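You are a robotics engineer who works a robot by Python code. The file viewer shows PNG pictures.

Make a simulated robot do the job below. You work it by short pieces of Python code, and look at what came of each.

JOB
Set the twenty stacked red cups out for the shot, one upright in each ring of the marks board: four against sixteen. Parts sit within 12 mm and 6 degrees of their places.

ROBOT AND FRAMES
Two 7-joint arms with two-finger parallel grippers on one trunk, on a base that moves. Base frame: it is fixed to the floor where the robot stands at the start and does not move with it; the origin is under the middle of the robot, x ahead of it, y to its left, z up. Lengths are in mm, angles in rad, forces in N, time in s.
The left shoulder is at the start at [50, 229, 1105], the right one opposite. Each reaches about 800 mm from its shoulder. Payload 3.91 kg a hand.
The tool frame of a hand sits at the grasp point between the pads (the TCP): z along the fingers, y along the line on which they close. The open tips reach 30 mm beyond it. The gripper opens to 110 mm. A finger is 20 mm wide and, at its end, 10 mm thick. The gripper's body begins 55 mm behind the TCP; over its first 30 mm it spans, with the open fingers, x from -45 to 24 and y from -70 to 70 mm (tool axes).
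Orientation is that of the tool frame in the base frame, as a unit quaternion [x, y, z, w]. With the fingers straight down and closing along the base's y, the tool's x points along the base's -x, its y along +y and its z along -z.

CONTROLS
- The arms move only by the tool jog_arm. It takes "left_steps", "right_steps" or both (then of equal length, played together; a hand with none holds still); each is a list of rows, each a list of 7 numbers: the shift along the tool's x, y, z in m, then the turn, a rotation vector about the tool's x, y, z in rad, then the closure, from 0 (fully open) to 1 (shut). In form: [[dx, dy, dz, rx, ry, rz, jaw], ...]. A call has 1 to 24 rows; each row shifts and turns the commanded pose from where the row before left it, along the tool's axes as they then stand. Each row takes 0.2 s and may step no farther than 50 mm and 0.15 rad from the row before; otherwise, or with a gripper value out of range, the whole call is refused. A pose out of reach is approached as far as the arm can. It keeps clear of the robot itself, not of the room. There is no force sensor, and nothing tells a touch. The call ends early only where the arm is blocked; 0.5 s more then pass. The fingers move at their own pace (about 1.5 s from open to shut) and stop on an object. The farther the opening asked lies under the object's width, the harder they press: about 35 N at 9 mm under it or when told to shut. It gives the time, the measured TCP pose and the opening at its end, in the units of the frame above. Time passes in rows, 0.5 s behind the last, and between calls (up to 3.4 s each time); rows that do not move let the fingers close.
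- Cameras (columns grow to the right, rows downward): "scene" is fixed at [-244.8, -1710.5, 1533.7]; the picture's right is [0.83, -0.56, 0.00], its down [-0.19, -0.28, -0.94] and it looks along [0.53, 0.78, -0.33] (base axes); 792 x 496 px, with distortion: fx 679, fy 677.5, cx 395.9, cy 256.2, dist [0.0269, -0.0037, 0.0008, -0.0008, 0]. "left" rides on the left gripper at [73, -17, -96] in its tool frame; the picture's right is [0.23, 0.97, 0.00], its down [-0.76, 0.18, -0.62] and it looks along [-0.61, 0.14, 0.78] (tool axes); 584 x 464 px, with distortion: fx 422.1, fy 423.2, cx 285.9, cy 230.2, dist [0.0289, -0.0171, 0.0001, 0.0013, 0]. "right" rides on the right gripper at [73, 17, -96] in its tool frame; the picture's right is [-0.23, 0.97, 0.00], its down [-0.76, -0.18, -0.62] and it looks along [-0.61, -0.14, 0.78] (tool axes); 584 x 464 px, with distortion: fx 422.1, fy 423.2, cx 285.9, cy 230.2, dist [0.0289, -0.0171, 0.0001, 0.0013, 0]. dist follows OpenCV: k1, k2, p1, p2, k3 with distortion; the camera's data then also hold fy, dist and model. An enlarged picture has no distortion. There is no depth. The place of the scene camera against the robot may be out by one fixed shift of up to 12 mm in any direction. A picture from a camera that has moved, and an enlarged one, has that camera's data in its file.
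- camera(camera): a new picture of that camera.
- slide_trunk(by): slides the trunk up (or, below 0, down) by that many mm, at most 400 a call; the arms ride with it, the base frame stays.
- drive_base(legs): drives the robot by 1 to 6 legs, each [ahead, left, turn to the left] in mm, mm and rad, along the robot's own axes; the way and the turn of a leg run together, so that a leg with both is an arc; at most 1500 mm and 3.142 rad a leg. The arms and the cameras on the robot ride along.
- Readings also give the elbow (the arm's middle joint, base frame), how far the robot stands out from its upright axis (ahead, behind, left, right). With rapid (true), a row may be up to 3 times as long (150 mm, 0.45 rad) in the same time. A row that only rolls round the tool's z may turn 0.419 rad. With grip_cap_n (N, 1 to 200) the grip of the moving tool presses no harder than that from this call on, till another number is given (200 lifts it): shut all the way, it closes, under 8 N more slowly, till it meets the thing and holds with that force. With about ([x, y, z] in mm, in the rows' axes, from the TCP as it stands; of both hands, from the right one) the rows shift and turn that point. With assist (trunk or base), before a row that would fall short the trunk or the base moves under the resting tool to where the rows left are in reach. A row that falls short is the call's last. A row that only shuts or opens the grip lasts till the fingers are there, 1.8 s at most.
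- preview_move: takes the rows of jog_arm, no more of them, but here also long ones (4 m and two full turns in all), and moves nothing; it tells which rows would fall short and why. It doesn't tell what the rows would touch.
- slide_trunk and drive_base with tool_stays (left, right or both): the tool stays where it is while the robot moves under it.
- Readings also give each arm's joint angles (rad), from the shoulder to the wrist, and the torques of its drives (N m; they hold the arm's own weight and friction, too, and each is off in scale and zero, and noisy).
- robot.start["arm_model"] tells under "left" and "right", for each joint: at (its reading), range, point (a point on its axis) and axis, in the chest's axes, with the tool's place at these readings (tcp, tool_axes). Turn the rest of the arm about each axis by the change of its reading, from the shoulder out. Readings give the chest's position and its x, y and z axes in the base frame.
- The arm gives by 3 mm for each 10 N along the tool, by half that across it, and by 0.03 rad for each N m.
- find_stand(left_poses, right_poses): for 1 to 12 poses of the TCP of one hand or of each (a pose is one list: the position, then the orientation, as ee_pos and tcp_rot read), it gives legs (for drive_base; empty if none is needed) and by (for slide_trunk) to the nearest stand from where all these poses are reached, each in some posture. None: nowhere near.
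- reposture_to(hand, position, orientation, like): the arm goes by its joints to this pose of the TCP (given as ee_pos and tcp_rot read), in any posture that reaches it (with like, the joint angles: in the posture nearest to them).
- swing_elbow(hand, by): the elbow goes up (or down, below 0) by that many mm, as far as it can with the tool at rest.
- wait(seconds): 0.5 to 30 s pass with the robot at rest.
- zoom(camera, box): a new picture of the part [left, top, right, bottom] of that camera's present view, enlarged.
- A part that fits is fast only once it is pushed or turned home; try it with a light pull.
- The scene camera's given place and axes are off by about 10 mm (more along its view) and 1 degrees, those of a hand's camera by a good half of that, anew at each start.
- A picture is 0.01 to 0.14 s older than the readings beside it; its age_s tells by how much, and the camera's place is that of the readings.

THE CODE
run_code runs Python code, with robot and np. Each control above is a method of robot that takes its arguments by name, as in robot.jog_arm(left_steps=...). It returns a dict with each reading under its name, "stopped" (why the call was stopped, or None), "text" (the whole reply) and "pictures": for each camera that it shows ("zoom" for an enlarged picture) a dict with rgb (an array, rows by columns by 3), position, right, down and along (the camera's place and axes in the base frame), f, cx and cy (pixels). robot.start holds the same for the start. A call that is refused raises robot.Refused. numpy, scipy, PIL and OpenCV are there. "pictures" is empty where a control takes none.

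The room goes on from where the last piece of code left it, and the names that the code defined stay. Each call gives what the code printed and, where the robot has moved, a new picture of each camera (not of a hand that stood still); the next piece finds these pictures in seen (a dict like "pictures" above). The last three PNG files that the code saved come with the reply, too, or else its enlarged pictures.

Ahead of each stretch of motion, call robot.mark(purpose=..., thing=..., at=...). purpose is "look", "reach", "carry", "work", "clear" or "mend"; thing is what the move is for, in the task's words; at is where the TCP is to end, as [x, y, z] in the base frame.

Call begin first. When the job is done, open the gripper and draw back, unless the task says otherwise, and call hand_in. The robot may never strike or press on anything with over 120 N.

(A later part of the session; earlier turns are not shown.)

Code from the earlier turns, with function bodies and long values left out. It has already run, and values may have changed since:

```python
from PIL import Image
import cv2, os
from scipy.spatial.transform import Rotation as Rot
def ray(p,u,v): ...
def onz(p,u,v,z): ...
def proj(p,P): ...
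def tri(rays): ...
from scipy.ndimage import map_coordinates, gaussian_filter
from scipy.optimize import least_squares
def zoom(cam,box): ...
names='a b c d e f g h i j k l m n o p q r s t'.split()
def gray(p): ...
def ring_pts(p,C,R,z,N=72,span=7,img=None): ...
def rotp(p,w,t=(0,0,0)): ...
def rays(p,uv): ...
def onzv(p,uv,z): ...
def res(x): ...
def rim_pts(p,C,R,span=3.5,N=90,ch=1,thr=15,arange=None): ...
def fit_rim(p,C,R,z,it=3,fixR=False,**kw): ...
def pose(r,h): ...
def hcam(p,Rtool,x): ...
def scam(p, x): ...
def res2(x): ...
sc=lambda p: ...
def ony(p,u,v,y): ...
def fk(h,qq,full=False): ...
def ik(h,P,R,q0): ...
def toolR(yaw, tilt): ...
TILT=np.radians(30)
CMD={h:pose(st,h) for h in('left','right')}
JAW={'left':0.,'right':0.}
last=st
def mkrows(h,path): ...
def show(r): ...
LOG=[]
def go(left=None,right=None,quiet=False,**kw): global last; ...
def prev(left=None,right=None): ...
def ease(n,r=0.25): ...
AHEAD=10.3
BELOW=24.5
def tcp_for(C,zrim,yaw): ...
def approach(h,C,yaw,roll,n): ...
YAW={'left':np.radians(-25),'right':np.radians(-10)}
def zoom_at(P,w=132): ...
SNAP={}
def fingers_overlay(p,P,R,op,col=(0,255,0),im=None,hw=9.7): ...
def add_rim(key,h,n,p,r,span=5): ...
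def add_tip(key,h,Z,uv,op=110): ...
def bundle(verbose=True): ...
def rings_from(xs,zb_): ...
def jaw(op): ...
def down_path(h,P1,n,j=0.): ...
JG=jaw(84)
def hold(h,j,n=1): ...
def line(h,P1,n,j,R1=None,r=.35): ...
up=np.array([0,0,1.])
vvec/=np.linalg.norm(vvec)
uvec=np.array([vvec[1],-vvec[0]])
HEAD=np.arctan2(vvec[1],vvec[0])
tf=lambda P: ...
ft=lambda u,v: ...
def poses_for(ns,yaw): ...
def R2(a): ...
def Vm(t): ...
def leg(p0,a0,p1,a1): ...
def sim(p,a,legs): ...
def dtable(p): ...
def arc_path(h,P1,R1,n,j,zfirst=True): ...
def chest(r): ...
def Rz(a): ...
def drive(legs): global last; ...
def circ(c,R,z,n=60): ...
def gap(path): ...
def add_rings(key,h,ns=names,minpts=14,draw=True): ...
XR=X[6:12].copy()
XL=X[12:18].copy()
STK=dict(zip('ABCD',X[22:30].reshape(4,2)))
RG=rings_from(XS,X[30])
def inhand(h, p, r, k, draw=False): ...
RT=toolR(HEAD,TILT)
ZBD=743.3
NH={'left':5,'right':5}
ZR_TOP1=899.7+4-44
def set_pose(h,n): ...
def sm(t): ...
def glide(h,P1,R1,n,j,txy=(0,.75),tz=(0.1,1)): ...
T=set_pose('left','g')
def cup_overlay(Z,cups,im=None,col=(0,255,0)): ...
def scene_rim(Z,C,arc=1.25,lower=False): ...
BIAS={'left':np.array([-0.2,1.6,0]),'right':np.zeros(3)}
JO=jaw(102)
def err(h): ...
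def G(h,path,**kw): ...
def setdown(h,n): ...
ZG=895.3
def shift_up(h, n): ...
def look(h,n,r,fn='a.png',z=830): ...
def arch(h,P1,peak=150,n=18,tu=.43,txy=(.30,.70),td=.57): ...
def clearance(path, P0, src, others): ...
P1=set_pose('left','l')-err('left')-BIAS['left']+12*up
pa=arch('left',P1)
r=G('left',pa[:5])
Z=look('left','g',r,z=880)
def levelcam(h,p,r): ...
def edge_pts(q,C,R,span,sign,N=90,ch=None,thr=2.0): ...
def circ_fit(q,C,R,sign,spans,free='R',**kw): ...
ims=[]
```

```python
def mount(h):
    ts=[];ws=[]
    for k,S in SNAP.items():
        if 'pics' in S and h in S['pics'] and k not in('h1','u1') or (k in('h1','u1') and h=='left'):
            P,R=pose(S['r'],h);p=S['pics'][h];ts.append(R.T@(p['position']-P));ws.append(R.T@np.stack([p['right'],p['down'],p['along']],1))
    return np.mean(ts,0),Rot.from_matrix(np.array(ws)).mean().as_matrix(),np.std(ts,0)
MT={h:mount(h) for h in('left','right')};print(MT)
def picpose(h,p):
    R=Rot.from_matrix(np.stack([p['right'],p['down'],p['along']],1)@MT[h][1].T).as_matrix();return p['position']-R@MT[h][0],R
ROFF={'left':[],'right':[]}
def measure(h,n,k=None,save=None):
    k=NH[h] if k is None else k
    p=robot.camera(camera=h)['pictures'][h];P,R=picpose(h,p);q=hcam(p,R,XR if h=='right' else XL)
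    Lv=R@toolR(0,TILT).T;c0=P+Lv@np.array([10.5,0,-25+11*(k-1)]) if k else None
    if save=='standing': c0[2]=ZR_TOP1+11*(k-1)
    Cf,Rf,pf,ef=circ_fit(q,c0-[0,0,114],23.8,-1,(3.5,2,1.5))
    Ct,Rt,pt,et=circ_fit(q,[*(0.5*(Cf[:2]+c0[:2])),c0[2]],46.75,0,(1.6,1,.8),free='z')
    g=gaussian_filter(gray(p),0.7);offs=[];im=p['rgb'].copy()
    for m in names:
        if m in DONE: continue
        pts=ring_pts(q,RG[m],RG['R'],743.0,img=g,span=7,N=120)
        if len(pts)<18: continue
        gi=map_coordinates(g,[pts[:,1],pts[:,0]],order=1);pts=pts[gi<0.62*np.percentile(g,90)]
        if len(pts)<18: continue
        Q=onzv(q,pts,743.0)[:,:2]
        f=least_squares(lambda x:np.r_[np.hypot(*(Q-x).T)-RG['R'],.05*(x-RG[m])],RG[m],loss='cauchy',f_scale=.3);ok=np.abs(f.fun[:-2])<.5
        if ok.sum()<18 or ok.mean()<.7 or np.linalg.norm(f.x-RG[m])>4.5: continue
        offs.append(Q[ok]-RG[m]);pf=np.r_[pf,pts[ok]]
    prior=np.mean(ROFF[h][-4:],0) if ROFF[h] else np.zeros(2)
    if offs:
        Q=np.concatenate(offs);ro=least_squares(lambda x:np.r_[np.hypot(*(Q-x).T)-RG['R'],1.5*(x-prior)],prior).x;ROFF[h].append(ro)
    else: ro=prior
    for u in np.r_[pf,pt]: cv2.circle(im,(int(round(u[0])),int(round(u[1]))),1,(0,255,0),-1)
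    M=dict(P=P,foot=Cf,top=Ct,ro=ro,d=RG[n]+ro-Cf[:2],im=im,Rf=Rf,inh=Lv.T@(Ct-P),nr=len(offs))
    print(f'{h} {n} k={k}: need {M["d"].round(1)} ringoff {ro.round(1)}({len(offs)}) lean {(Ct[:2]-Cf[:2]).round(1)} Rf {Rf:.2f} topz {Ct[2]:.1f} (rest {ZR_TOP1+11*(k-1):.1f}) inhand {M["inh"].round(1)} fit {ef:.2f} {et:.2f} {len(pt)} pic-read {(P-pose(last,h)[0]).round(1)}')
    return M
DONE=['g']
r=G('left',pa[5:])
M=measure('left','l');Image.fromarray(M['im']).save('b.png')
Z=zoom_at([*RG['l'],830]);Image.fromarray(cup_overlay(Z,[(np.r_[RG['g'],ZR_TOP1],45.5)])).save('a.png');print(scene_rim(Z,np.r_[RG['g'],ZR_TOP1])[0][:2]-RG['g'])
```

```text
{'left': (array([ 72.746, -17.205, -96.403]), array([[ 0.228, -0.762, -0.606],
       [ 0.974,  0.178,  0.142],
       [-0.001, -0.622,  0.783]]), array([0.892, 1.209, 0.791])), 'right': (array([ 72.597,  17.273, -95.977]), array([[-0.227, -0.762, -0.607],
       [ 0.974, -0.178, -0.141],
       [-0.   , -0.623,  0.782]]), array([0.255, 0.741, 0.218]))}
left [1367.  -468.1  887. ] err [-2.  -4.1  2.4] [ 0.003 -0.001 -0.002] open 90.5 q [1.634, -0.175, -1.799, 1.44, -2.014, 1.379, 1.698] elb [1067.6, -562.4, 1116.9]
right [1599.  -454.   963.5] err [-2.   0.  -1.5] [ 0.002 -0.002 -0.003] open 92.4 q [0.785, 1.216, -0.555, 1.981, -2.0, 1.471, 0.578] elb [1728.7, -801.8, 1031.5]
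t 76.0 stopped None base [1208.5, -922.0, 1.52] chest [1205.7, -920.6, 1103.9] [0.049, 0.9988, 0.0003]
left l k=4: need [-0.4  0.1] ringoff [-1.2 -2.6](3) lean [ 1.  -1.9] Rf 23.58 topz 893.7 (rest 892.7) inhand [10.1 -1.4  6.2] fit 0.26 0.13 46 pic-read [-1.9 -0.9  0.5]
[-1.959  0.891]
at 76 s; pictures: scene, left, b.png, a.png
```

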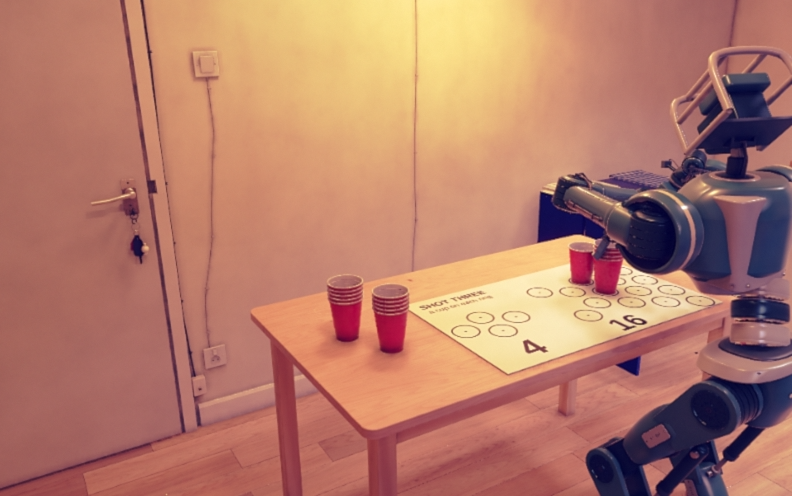

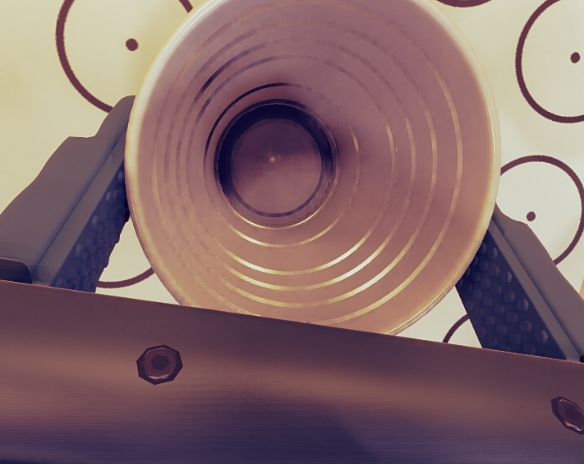

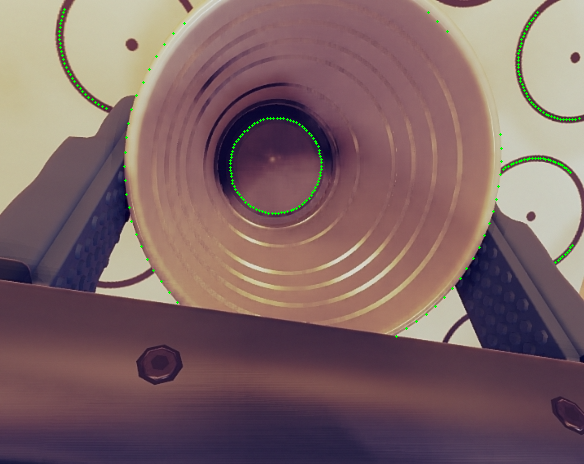

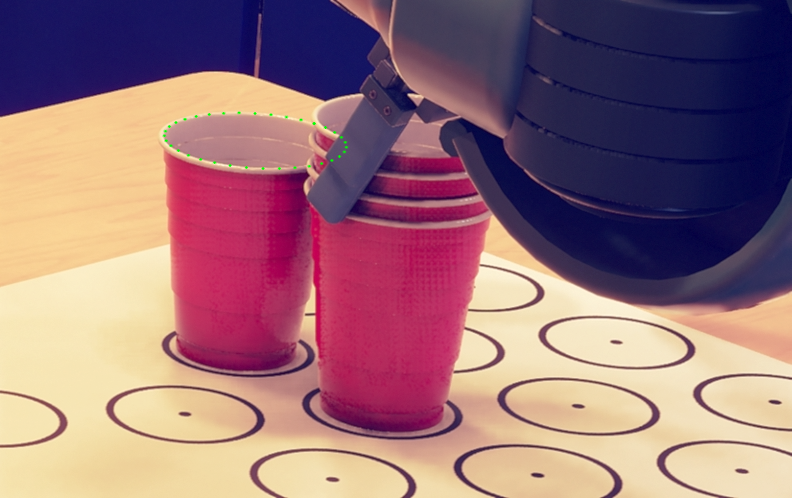

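```python
for key,k in(('s1',5),('h1',5),('u1',4)):
    p=SNAP[key]['pics']['left'];P,R=picpose('left',p);q=hcam(p,R,XL);Lv=R@toolR(0,TILT).T;c0=P+Lv@np.array([10.5,0,-25+11*(k-1)])
    Ct,Rt,pt,et=circ_fit(q,c0,46.75,0,(1.6,1,.8),free='z');Cf,Rf,pf,ef=circ_fit(q,Ct-[0,0,114],23.8,-1,(3.5,2,1.5))
    print(key,(Lv.T@(Ct-P)).round(1),(Lv.T@(Cf-P)).round(1),round(Rf,2),len(pt))
for i in range(3): measure('left','l')
Z=zoom_at([*(RG['l']-45*uvec),860]);u=proj(sc(Z),[*(RG['l']-45*uvec),860])[0].astype(int)
im=fingers_overlay(sc(Z),*pose(last,'left'),90.5,(0,255,255))
im0=(255*(Z['rgb']/255.)**0.6).astype(np.uint8)
cr=lambda im:cv2.resize(im[u[1]-90:u[1]+50,u[0]-60:u[0]+80],None,fx=6,fy=6,interpolation=cv2.INTER_CUBIC)
Image.fromarray(np.hstack([cr(im0),cr(im)])).save('a.png')
Zh=zoom('left',[40,70,200,250]);Image.fromarray((255*(Zh['rgb']/255.)**0.6).astype(np.uint8)).save('b.png')
print([(r_['clock'],r_['left_opening']) for r_ in LOG[-9:]])
```

```text
s1 [10.6 -0.8 19.9] [ 11.3  -0.3 -94.1] 23.76 47
h1 [10.6 -0.8 19.9] [ 11.3  -0.3 -94.1] 23.76 47
u1 [ 9.5 -1.2  6.3] [  11.8   -0.6 -107.7] 23.83 50
left l k=4: need [-0.4 -0. ] ringoff [-1.2 -2.7](3) lean [ 1.  -2.1] Rf 23.59 topz 893.5 (rest 892.7) inhand [ 9.9 -1.4  6. ] fit 0.26 0.12 47 pic-read [-1.9 -0.9  0.5]
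left l k=4: need [-0.4 -0. ] ringoff [-1.2 -2.7](3) lean [ 1. -2.] Rf 23.57 topz 893.6 (rest 892.7) inhand [10.  -1.4  6.1] fit 0.26 0.13 46 pic-read [-1.9 -0.9  0.5]
left l k=4: need [-0.4 -0. ] ringoff [-1.2 -2.7](3) lean [ 1.  -2.1] Rf 23.57 topz 893.6 (rest 892.7) inhand [10.  -1.4  6. ] fit 0.24 0.14 47 pic-read [-1.9 -0.9  0.5]
[(38.9, 92.5), (65.2, 92.5), (67.8, 92.5), (68.9, 92.5), (69.4, 102.7), (70.1, 102.7), (71.4, 93.1), (72.9, 91.1), (76.0, 90.5)]
at 76 s; pictures: a.png, b.png
```

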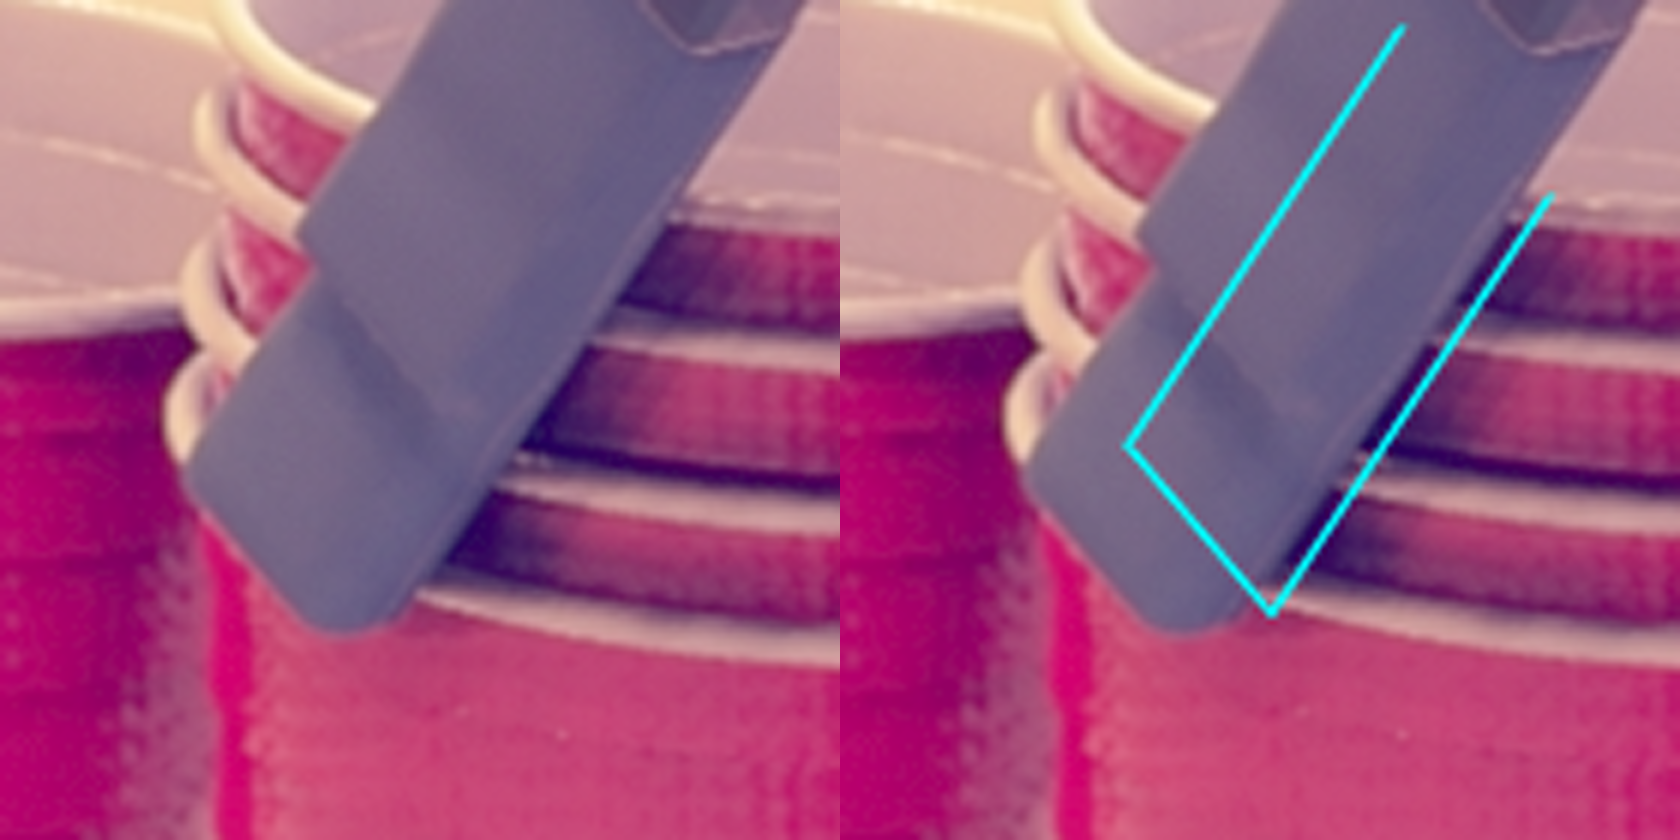

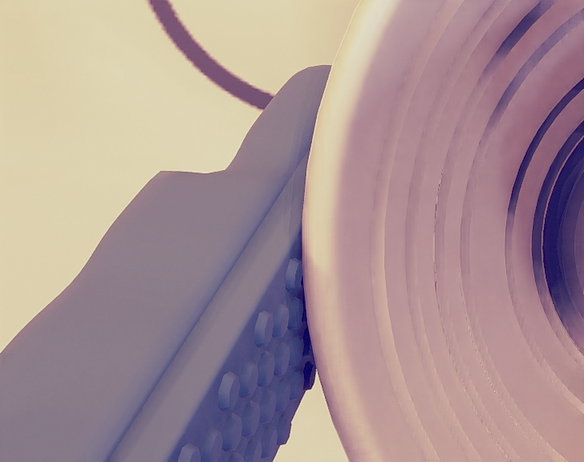

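```python
ZG=894.4;AH2=8.8
def lower(h,M,n=3):
    # finish the descent, correcting by the measure M
    P0,R=CMD[h];dz=ZR_TOP1+11*(NH[h]-1)-M['top'][2]-0.3
    d=np.r_[np.clip(M['d'],-6,6),dz]
    prof={1:((1,1),),2:((1,.6),(1,1)),3:((.8,.35),(1,.8),(1,1))}[n]
    r=G(h,[(P0+np.r_[d[:2]*a,dz*b],RT,JAW[h]) for a,b in prof],quiet=True);return r
def next_rim(h,M):
    G(h,hold(h,JO),quiet=True);NH[h]-=1
    P0,R=CMD[h];P1=P0+np.r_[vvec*(M['inh'][0]-AH2),0];P1[2]=ZG-err(h)[2]
    r=G(h,line(h,P1,2,JO),quiet=True);print('up',pose(r,h)[0],r[h+'_opening']);return r
lower('left',M,1)
robot.mark(purpose='reach',thing='the red cups above the one just set',at=[float(v) for v in tcp_for(RG['l'],ZG-BELOW,HEAD)])
next_rim('left',M);DONE.append('l')
M=measure('left','l',k=4,save='standing')
JG=jaw(89)
r=G('left',hold('left',JG),grip_cap_n=6,quiet=True);print(r['clock'],r['left_opening'])
M=measure('left','l',k=4,save='standing')
r=robot.wait(seconds=1.0);last=r;print(r['clock'],r['left_opening'])
M=measure('left','l',k=4,save='standing')
Z=look('left','l',r)
```

```text
up [1366.3 -465.5  895.2] 101.7
left l k=4: need [-0.7  0.2] ringoff [-0.9 -3. ](6) lean [ 0.5 -0.6] Rf 23.66 topz 892.0 (rest 892.7) inhand [ 9.3 -1.3 -1.6] fit 0.06 0.05 52 pic-read [-0.9 -1.9 -1.7]
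78.9 93.8
left l k=4: need [-0.3  0.1] ringoff [-0.8 -3. ](6) lean [ 0.7 -1. ] Rf 23.58 topz 891.3 (rest 892.7) inhand [ 9.  -1.  -2.5] fit 0.07 0.18 59 pic-read [-1.  -2.  -1.7]
79.9 92.5
left l k=4: need [-0.3  0.1] ringoff [-0.9 -3. ](6) lean [ 1. -1.] Rf 23.44 topz 889.9 (rest 892.7) inhand [ 9.1 -1.2 -4. ] fit 0.15 0.17 55 pic-read [-1.  -1.9 -1.6]
at 80 s; pictures: scene, left, a.png
```

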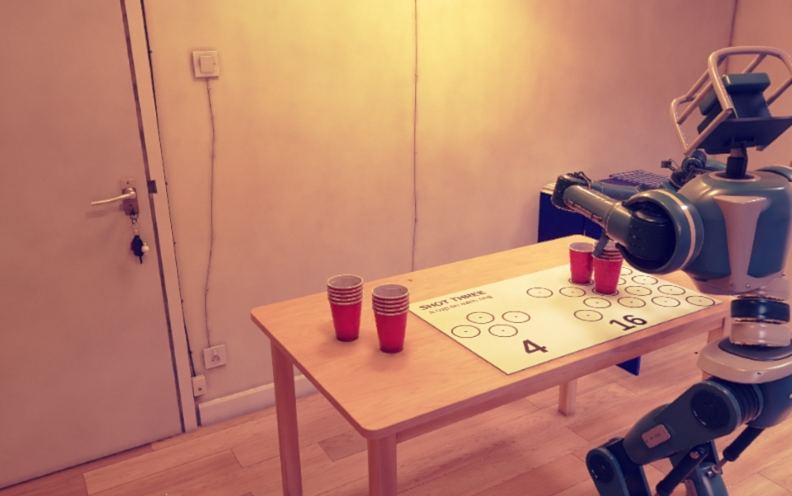

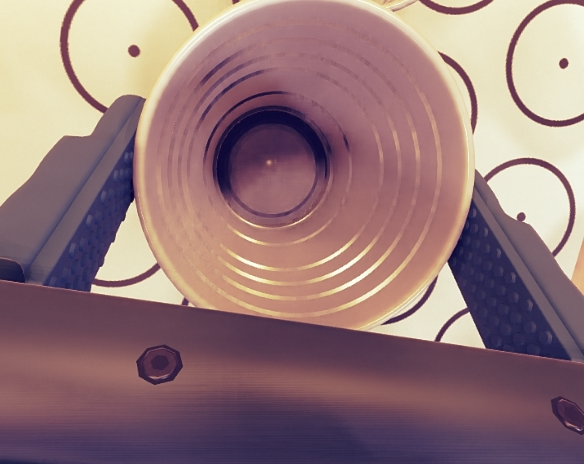

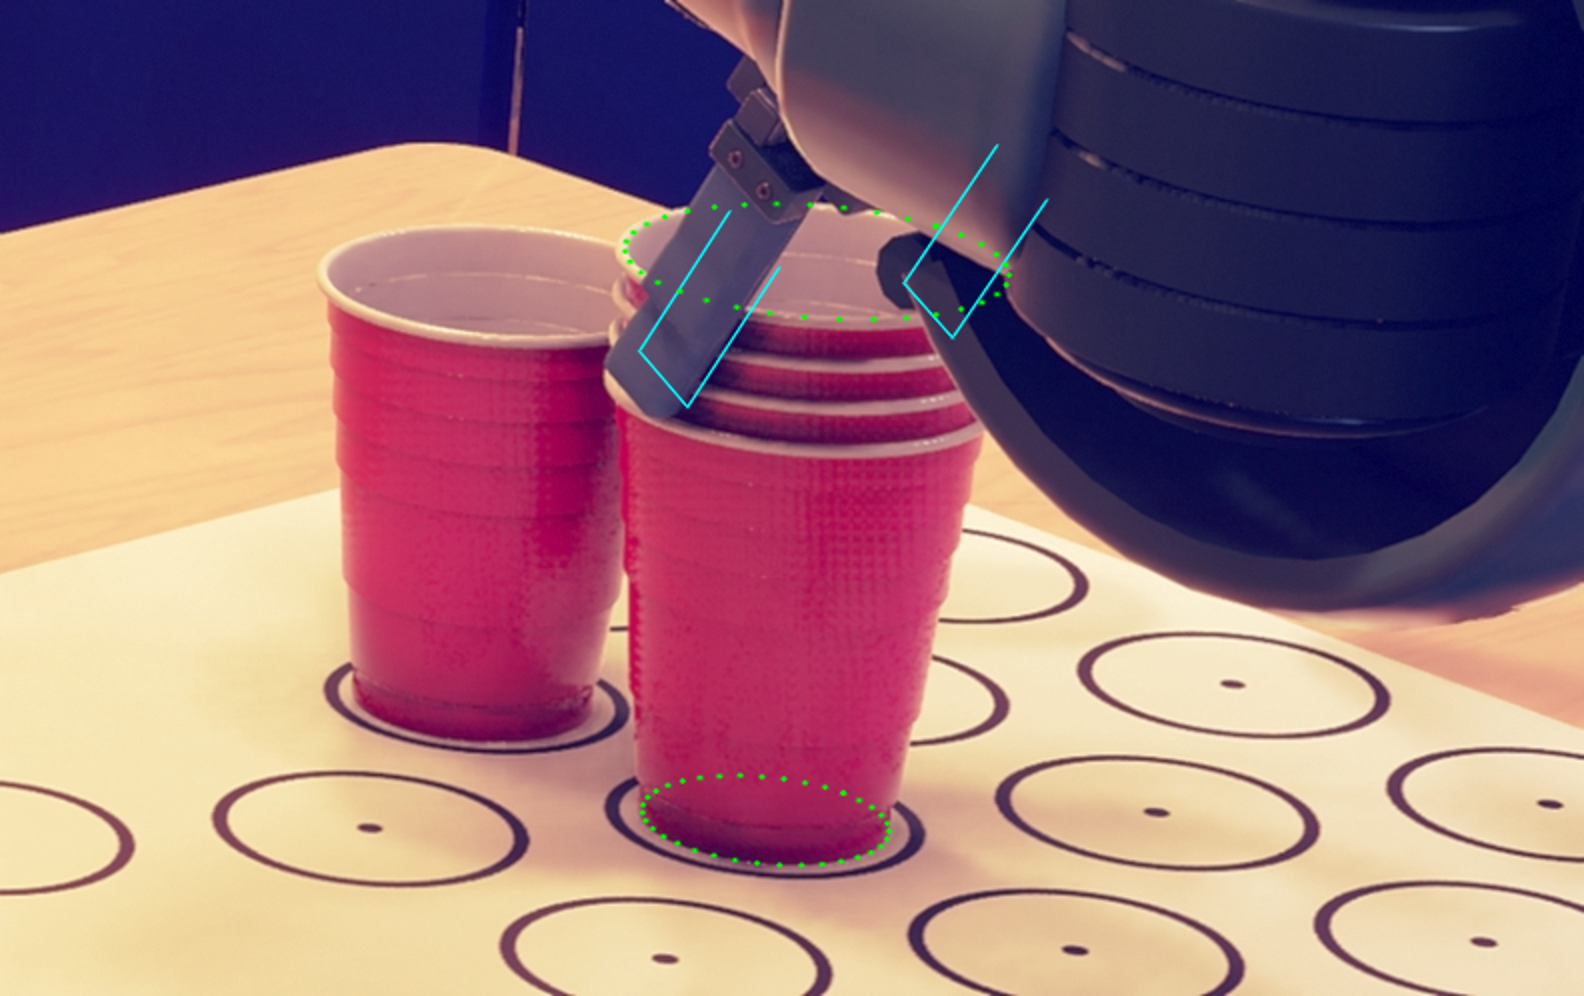

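```python
def ell_fit(q,C,R,sign,spans,ydir):
    C=np.array(C,float);xdir=np.array([ydir[1],-ydir[0]]);x=np.array([C[0],C[1],R,R])
    for span in spans:
        pts=edge_pts(q,np.r_[x[:2],C[2]],(x[2]+x[3])/2,span,sign,N=180);Q=onzv(q,pts,C[2])[:,:2]
        f=least_squares(lambda x:(np.hypot((Q-x[:2])@xdir/x[2],(Q-x[:2])@ydir/x[3])-1)*R,x,loss='cauchy',f_scale=.15);x=f.x
    return x,np.median(np.abs(f.fun)),pts
SNAP['w1']=dict(r=last,pics=dict(seen))
ims=[]
for key,h,zt in[('s1','left',19.5),('s1','right',21.5),('u1','left',8.8),('w1','left',-1.6)]:
    p=SNAP[key]['pics'][h];P,R=picpose(h,p);q=hcam(p,R,XR if h=='right' else XL);Lv=R@toolR(0,TILT).T;c0=P+Lv@np.array([10,-.5,zt]);yd=Lv[:2,1]/np.linalg.norm(Lv[:2,1])
    xt,et,pt=ell_fit(q,c0,46.5,0,(2,1.6),yd);xf,ef,pf=ell_fit(q,c0-[0,0,114],23.7,-1,(2.5,1.5),yd)
    print(key,h,SNAP[key]['r'][h+'_opening'],'top across/along grip',xt[2:].round(2),round(et,2),'foot',xf[2:].round(2),round(ef,2))
    im=p['rgb'].copy()
    for u in np.r_[pt,pf]: cv2.circle(im,(int(round(u[0])),int(round(u[1]))),1,(0,255,0),-1)
    ims.append(im)
Image.fromarray(np.vstack([np.hstack(ims[:2]),np.hstack(ims[2:])])).save('a.png')
q=sc(Z);C,n_,e=scene_rim(Z,np.r_[RG['g'],ZR_TOP1]);pts=rim_pts(q,C,45.55,span=3,N=120,thr=10);Q=onzv(q,pts,C[2])[:,:2]
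f=least_squares(lambda x:(np.hypot((Q-x[:2])@vvec/x[2],(Q-x[:2])@uvec/x[3])-1)*45,[*C[:2],45.5,45.5],loss='cauchy',f_scale=.3);print('cup g',f.x-np.r_[RG['g'],0,0],len(pts))
```

```text
s1 left 92.5 top across/along grip [46.97 46.98] 0.03 foot [23.82 23.81] 0.05
s1 right 92.4 top across/along grip [46.46 46.79] 0.09 foot [23.76 23.76] 0.06
u1 left 91.1 top across/along grip [45.29 45.66] 0.21 foot [23.83 23.23] 0.06
w1 left 92.5 top across/along grip [46.71 45.65] 0.08 foot [23.71 23.24] 0.07
cup g [-1.144  0.816 45.851 46.44 ] 80
at 80 s; pictures: a.png
```

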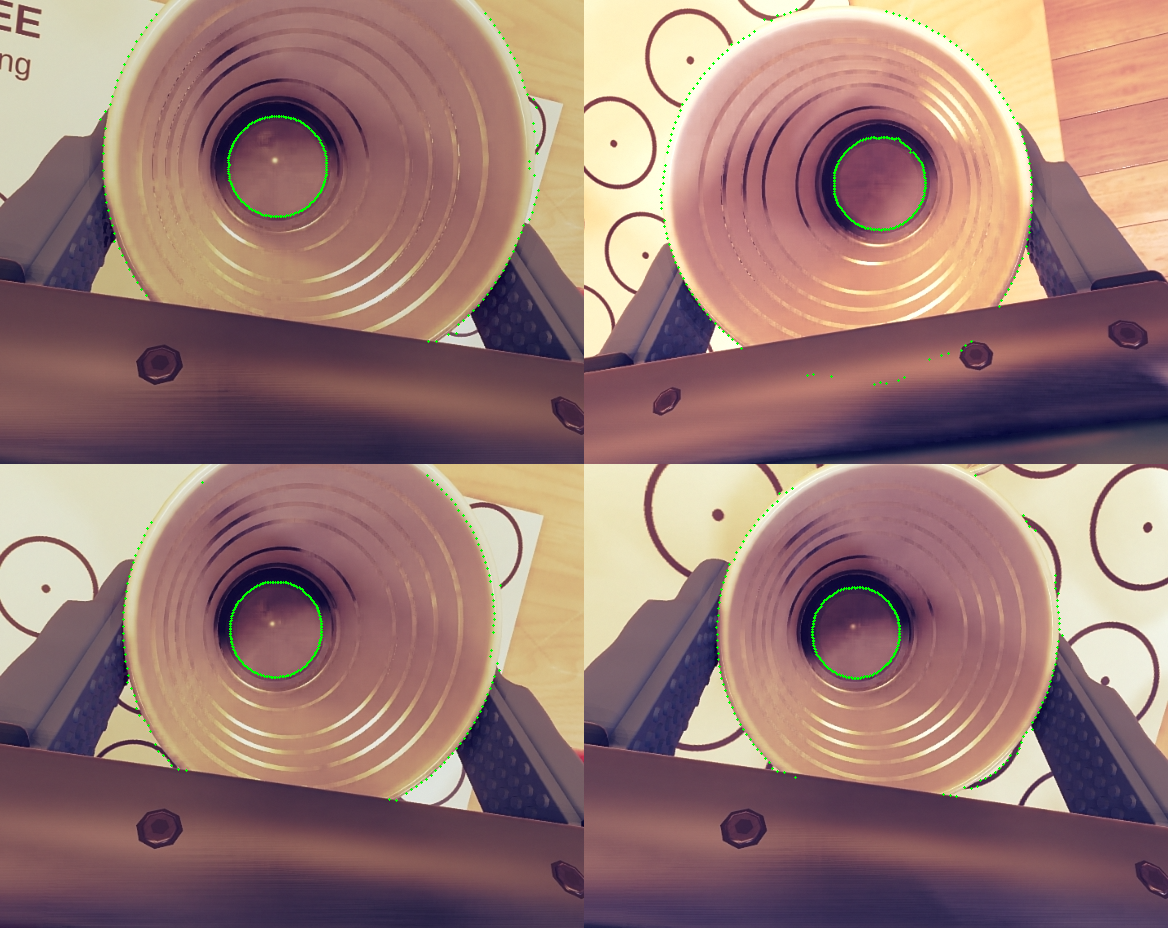

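```python
INZ={'left':-1.6,'right':21.4}
def measure(h,n,k=None,standing=False,quiet=False):
    k=NH[h] if k is None else k
    p=robot.camera(camera=h)['pictures'][h];P,R=picpose(h,p);q=hcam(p,R,XR if h=='right' else XL)
    Lv=R@toolR(0,TILT).T;yd=Lv[:2,1]/np.linalg.norm(Lv[:2,1]);c0=P+Lv@np.array([9.5,0,INZ[h]]);Pm=(P+pose(last,h)[0])/2
    if standing: c0[2]=ZR_TOP1+11*(k-1)+P[2]-Pm[2]
    Cf,_,_,_=circ_fit(q,c0-[0,0,114],23.6,-1,(3.5,2))
    xf,ef,pf=ell_fit(q,Cf,23.6,-1,(1.6,1.3),yd)
    if standing:
        Ct,Rt,pt,et=circ_fit(q,[*Cf[:2],c0[2]],46.8,0,(1.8,1,.8),free='z');wt=46.8
    else:
        xt,et,pt=ell_fit(q,[*(0.5*(Cf[:2]+c0[:2])),c0[2]],46.2,0,(2,1.6),yd);Ct=np.r_[xt[:2],c0[2]];wt=xt[3]
    g=gaussian_filter(gray(p),0.7);offs=[];im=p['rgb'].copy()
    for m in names:
        if m in DONE: continue
        pts=ring_pts(q,RG[m],RG['R'],743.0,img=g,span=7,N=120)
        if len(pts)<18: continue
        gi=map_coordinates(g,[pts[:,1],pts[:,0]],order=1);pts=pts[gi<0.62*np.percentile(g,90)]
        if len(pts)<18: continue
        Q=onzv(q,pts,743.0)[:,:2]
        f=least_squares(lambda x:np.r_[np.hypot(*(Q-x).T)-RG['R'],.05*(x-RG[m])],RG[m],loss='cauchy',f_scale=.3);ok=np.abs(f.fun[:-2])<.5
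        if ok.sum()<18 or ok.mean()<.7 or np.linalg.norm(f.x-RG[m])>5: continue
        offs.append(Q[ok]-RG[m]);pf=np.r_[pf,pts[ok]]
    dP=(P-Pm)[:2]
    prior=(np.mean(ROFF[h][-5:],0) if ROFF[h] else np.zeros(2))+dP
    if offs:
        Q=np.concatenate(offs);ro=least_squares(lambda x:np.r_[np.hypot(*(Q-x).T)-RG['R'],1.5*(x-prior)],prior).x;ROFF[h].append(ro-dP)
    else: ro=prior
    for u in np.r_[pf,pt]: cv2.circle(im,(int(round(u[0])),int(round(u[1]))),1,(0,255,0),-1)
    inh=Lv.T@(Ct-P);inf=Lv.T@(np.r_[xf[:2],Cf[2]]-P)
    M=dict(P=Pm,d=RG[n]+ro-xf[:2],im=im,inh=inh,inf=inf,top=np.r_[Ct[:2],Pm[2]+inh[2]],nr=len(offs),Rf=xf[2:],ef=ef)
    if not quiet: print(f'{h} {n} k={k}{" standing" if standing else ""}: need {M["d"].round(1)} ro {(ro-dP).round(1)}({len(offs)}) Rf {xf[2:].round(2)} above rest {M["top"][2]-ZR_TOP1-11*(k-1):.1f} top {inh.round(1)} foot {inf[:2].round(1)} fit {ef:.2f} {et:.2f} open {last[h+"_opening"]}')
    return M
ROFF['left']=[np.array([-0.3,-2.0])]
CAP={5:10,4:8,3:6,2:4.5,1:3}
def carry(h,src,dst,M,hover=12):
    P0=CMD[h][0];P1=P0+np.r_[RG[dst]-RG[src]+M['d'],-11+hover]
    robot.mark(purpose='carry',thing='red cups to a ring of the '+('four' if dst in 'abcd' else 'sixteen'),at=[float(v) for v in tcp_for(RG[dst],ZG-11-BELOW,HEAD)])
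    dist=np.linalg.norm(RG[dst]-RG[src])
    pa=arch(h,P1) if dist<120 else arch(h,P1,n=21,tu=.37,txy=(.28,.72),td=.63)
    r=G(h,pa,quiet=True);return r
M=measure('left','l',k=3)
r=carry('left','l','k',M)
M=measure('left','k');Image.fromarray(M['im']).save('b.png')
def scene_check(n,ns,fn='a.png',w=132):
    Z=zoom_at([*RG[n],830],w=w);Image.fromarray(cup_overlay(Z,[(np.r_[RG[m],ZR_TOP1],45.5) for m in ns])).resize((1188,747),Image.BICUBIC).save(fn);return Z
Z=scene_check('l',DONE)
```

```text
left l k=3: need [-0.4  0.1] ro [-0.4 -2. ](6) Rf [23.71 23.24] above rest 11.4 top [ 9.  -0.8 -1.6] foot [9.9 0.4] fit 0.06 0.19 open 92.5
left k k=3: need [-0.3  0.8] ro [-0.3 -2. ](0) Rf [23.71 23.23] above rest 13.3 top [ 9.3 -0.7 -1.6] foot [9.8 0.4] fit 0.06 0.05 open 92.5
at 84 s; pictures: scene, left, b.png, a.png
```

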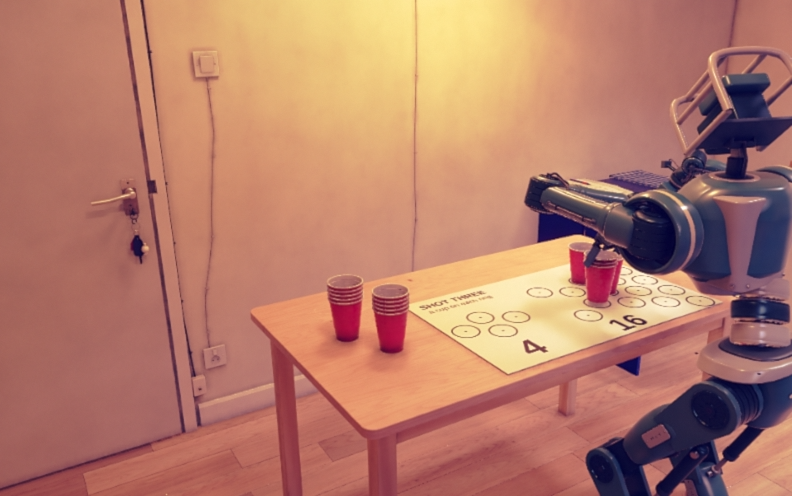

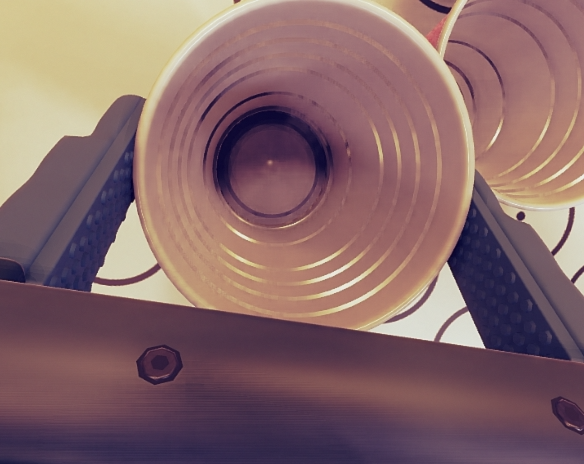

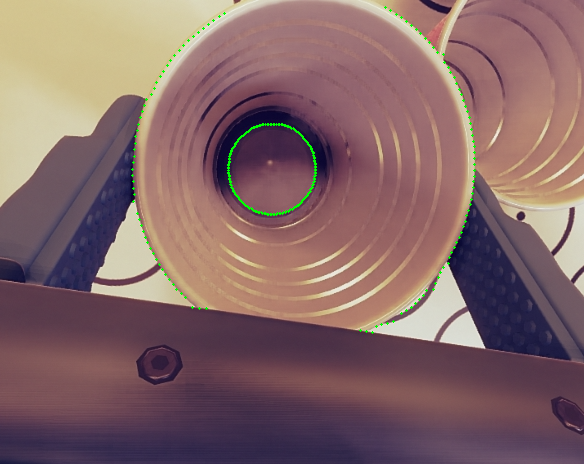

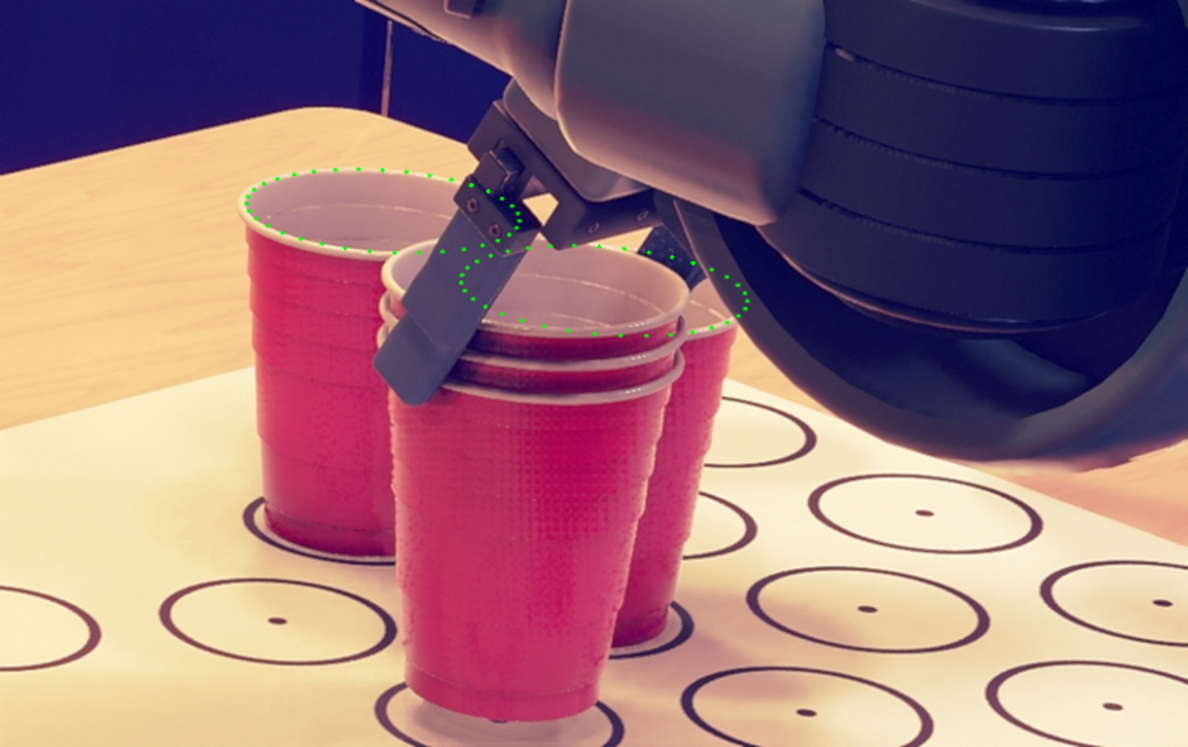

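```python
def regrip(h,n,M):
    assert np.linalg.norm(M['d'])<5 and M['ef']<.2
    lower(h,M)
    robot.mark(purpose='reach',thing='the red cups above the one just set',at=[float(v) for v in tcp_for(RG[n],ZG-BELOW,HEAD)])
    k=NH[h];G(h,hold(h,JO),quiet=True);NH[h]-=1;DONE.append(n)
    P0,R=CMD[h];P1=P0+np.r_[vvec*(M['inh'][0]-AH2),0]
    low=INZ[h]-11*(k-1)            # lowest rim from the TCP in the last grip
    P1[2]+=11+(low+LOWT)+0.3
    G(h,line(h,P1,2,JO),quiet=True)
    M=measure(h,n,k=k,standing=True);low=M['inh'][2]-11*(k-2)
    print('   rim to grip at',round(low,1))
    assert -25.6<low<-21.4 and abs(M['inh'][1])<3.2 and 5<M['inh'][0]<12.5
    INZ[h]=M['inh'][2]
    G(h,hold(h,JG),grip_cap_n=CAP[NH[h]],quiet=True)
    return M
LOWT=23.7
def step(h,src,dst,M):
    M=regrip(h,src,M);carry(h,src,dst,M);return measure(h,dst)
M=step('left','k','f',M);Image.fromarray(M['im']).save('b.png');Z=scene_check('f',DONE)
```

```text
Traceback (most recent call last):
  File "code35", line 8, in measure
    xf,ef,pf=ell_fit(q,Cf,23.6,-1,(1.6,1.3),yd)
             ~~~~~~~^^^^^^^^^^^^^^^^^^^^^^^^^^^
  File "code34", line 4, in ell_fit
    pts=edge_pts(q,np.r_[x[:2],C[2]],(x[2]+x[3])/2,span,sign,N=180);Q=onzv(q,pts,C[2])[:,:2]
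                                                                      ~~~~^^^^^^^^^^^^
  File "code4", line 43, in onzv
    d=rays(p,uv);o=np.array(p['position']);return o+d*((z-o[2])/d[:,2])[:,None]
  File "code4", line 39, in rays
    xy=cv2.undistortPoints(uv[:,None,:],K,np.array(p['dist'],float))[:,0]
       ~~~~~~~~~~~~~~~~~~~^^^^^^^^^^^^^^^^^^^^^^^^^^^^^^^^^^^^^^^^^^
cv2.error: OpenCV(4.12.0) /io/opencv/modules/core/src/matrix_transform.cpp:181: error: (-215:Assertion failed) _src.dims() <= 2 && esz <= 32 in function 'transpose'
at 86 s; pictures: scene, left
```

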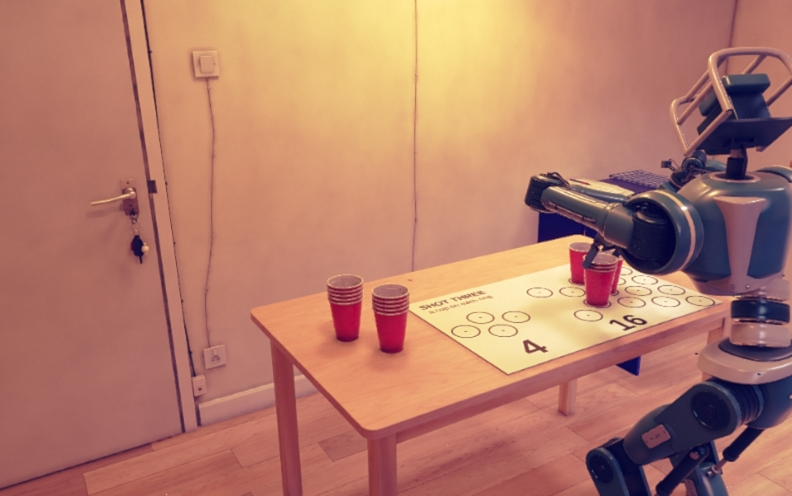

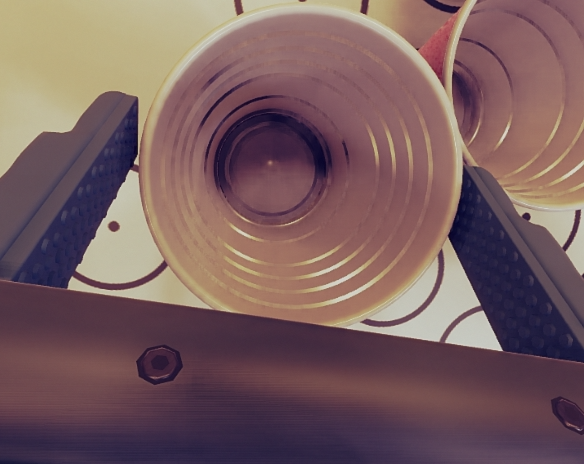

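```python
Zh=zoom('left',[180,80,370,250]);im=(255*(Zh['rgb']/255.)**0.6).astype(np.uint8)
P,R=picpose('left',Zh);q=hcam(Zh,R,XL);Lv=R@toolR(0,TILT).T;c0=P+Lv@np.array([9.5,0.4,-12.7-114])
for u in proj(q,circ(c0,23.8,c0[2],24)): cv2.circle(im,(int(u[0]),int(u[1])),1,(0,255,0),-1)
Image.fromarray(im).resize((1168,928),Image.BICUBIC).save('a.png');print(last['left_ee_pos'],last['left_opening'],NH,DONE)
```

```text
[1275.3, -510.6, 892.5] 101.9 {'left': 2, 'right': 5} ['g', 'l', 'k']
at 86 s; pictures: a.png
```

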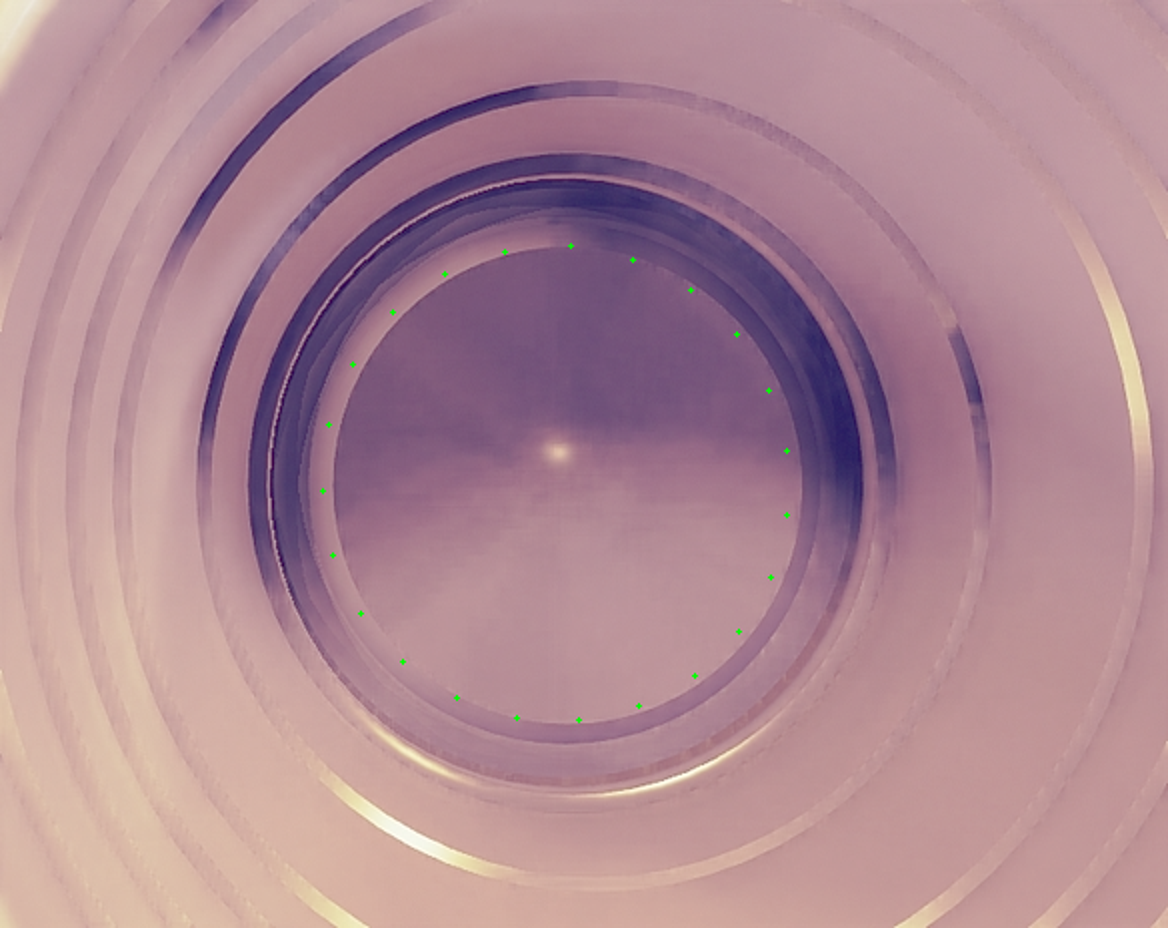

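```python
def foot_fit(h,c0,yd,q0):
    u=proj(q0,c0)[0];Zh=zoom(h,[max(u[0]-80,0),max(u[1]-64,0),u[0]+80,u[1]+64]);P,R=picpose(h,Zh);q=hcam(Zh,R,XR if h=='right' else XL)
    g=gaussian_filter(np.log(Zh['rgb'].astype(float).mean(2)+8),1.3);xd=np.array([yd[1],-yd[0]]);x=np.array([c0[0],c0[1],23.7,23.5]);H,W=g.shape
    for lo,hi in((18.5,28),(21.5,25.5)):
        rr=np.arange(lo,hi,.1);pts=[]
        for a in np.linspace(0,2*np.pi,120,endpoint=False):
            uv=proj(q,np.c_[x[0]+rr*np.cos(a),x[1]+rr*np.sin(a),np.full(len(rr),c0[2])])
            if uv.min()<2 or uv[:,0].max()>W-3 or uv[:,1].max()>H-3: continue
            d=np.abs(np.gradient(map_coordinates(g,[uv[:,1],uv[:,0]],order=1)));ks=np.where(d>0.011)[0]
            if not len(ks): continue
            k=ks[0]
            while k+1<len(d) and d[k+1]>d[k]: k+=1
            pts.append(uv[k])
        Q=onzv(q,np.array(pts),c0[2])[:,:2]
        fn=lambda x:np.r_[(np.hypot((Q-x[:2])@xd/x[2],(Q-x[:2])@yd/x[3])-1)*23.6,(x[2:]-23.6)*.3]
        x=least_squares(fn,x,loss='soft_l1',f_scale=.2).x;f=least_squares(fn,x,loss='cauchy',f_scale=.1);x=f.x
    return x,np.median(np.abs(f.fun)),proj(q0,np.c_[Q,np.full(len(Q),c0[2])])
def measure(h,n,k=None,standing=False,quiet=False):
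    k=NH[h] if k is None else k
    p=robot.camera(camera=h)['pictures'][h];P,R=picpose(h,p);q=hcam(p,R,XR if h=='right' else XL)
    Lv=R@toolR(0,TILT).T;yd=Lv[:2,1]/np.linalg.norm(Lv[:2,1]);c0=P+Lv@np.array([9.5,0,INZ[h]]);Pm=(P+pose(last,h)[0])/2
    if standing: c0[2]=ZR_TOP1+11*(k-1)+P[2]-Pm[2]
    Cf=c0-[0,0,114];xf,ef,pf=foot_fit(h,Cf,yd,q)
    if standing:
        Ct,Rt,pt,et=circ_fit(q,[*xf[:2],c0[2]],46.8,0,(1.8,1,.8),free='z')
    else:
        xt,et,pt=ell_fit(q,[*(0.5*(xf[:2]+c0[:2])),c0[2]],46.2,0,(2,1.6),yd);Ct=np.r_[xt[:2],c0[2]]
    g=gaussian_filter(gray(p),0.7);offs=[];im=p['rgb'].copy()
    for m in names:
        if m in DONE: continue
        pts=ring_pts(q,RG[m],RG['R'],743.0,img=g,span=7,N=120)
        if len(pts)<18: continue
        gi=map_coordinates(g,[pts[:,1],pts[:,0]],order=1);pts=pts[gi<0.62*np.percentile(g,90)]
        if len(pts)<18: continue
        Q=onzv(q,pts,743.0)[:,:2]
        f=least_squares(lambda x:np.r_[np.hypot(*(Q-x).T)-RG['R'],.05*(x-RG[m])],RG[m],loss='cauchy',f_scale=.3);ok=np.abs(f.fun[:-2])<.5
        if ok.sum()<18 or ok.mean()<.7 or np.linalg.norm(f.x-RG[m])>5: continue
        offs.append(Q[ok]-RG[m]);pf=np.r_[pf,pts[ok]]
    dP=(P-Pm)[:2]
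    prior=(np.mean(ROFF[h][-5:],0) if ROFF[h] else np.zeros(2))+dP
    if offs:
        Q=np.concatenate(offs);ro=least_squares(lambda x:np.r_[np.hypot(*(Q-x).T)-RG['R'],1.5*(x-prior)],prior).x;ROFF[h].append(ro-dP)
    else: ro=prior
    for u in np.r_[pf,pt]: cv2.circle(im,(int(round(u[0])),int(round(u[1]))),1,(0,255,0),-1)
    inh=Lv.T@(Ct-P);inf=Lv.T@(np.r_[xf[:2],Cf[2]]-P)
    M=dict(P=Pm,d=RG[n]+ro-xf[:2],im=im,inh=inh,inf=inf,top=np.r_[Ct[:2],Pm[2]+inh[2]],nr=len(offs),Rf=xf[2:],ef=ef)
    if not quiet: print(f'{h} {n} k={k}{" standing" if standing else ""}: need {M["d"].round(1)} ro {(ro-dP).round(1)}({len(offs)}) Rf {xf[2:].round(2)} above rest {M["top"][2]-ZR_TOP1-11*(k-1):.1f} top {inh.round(1)} foot {inf[:2].round(1)} fit {ef:.2f} {et:.2f} open {last[h+"_opening"]}')
    return M
def grip_upper(h,n):
    k=NH[h]+1;M=measure(h,n,k=k,standing=True);low=M['inh'][2]-11*(k-2)
    print('   rim to grip at',round(low,1))
    assert -25.8<low<-21.6 and abs(M['inh'][1])<3.2 and 5<M['inh'][0]<12.5 and M['ef']<.2
    INZ[h]=M['inh'][2]
    G(h,hold(h,JG),grip_cap_n=CAP[NH[h]],quiet=True)
    return M
def regrip(h,n,M):
    assert np.linalg.norm(M['d'])<5.5 and M['ef']<.2
    lower(h,M)
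    robot.mark(purpose='reach',thing='the red cups above the one just set',at=[float(v) for v in tcp_for(RG[n],ZG-BELOW,HEAD)])
    k=NH[h];G(h,hold(h,JO),quiet=True);NH[h]-=1;DONE.append(n)
    P0,R=CMD[h];P1=P0+np.r_[vvec*(M['inh'][0]-AH2),0]
    low=INZ[h]-11*(k-1)
    P1[2]+=11+(low+LOWT)+0.3
    G(h,line(h,P1,2,JO),quiet=True)
    return grip_upper(h,n)
M=grip_upper('left','k');carry('left','k','f',M);M=measure('left','f');Z=scene_check('f',DONE);Image.fromarray(M['im']).save('b.png')
```

```text
left k k=3 standing: need [0.4 0.1] ro [-0.1 -1.4](3) Rf [23.8  23.79] above rest 0.4 top [  9.2  -1.1 -10.7] foot [ 9.6 -0.6] fit 0.02 0.04 open 101.9
   rim to grip at -21.7
left f k=2: need [-0.3 -0.9] ro [ 0.4 -1.5](1) Rf [23.7 23. ] above rest 13.0 top [  9.2  -0.7 -10.7] foot [10.  -0.3] fit 0.03 0.10 open 91.7
at 92 s; pictures: scene, left, a.png, b.png
```

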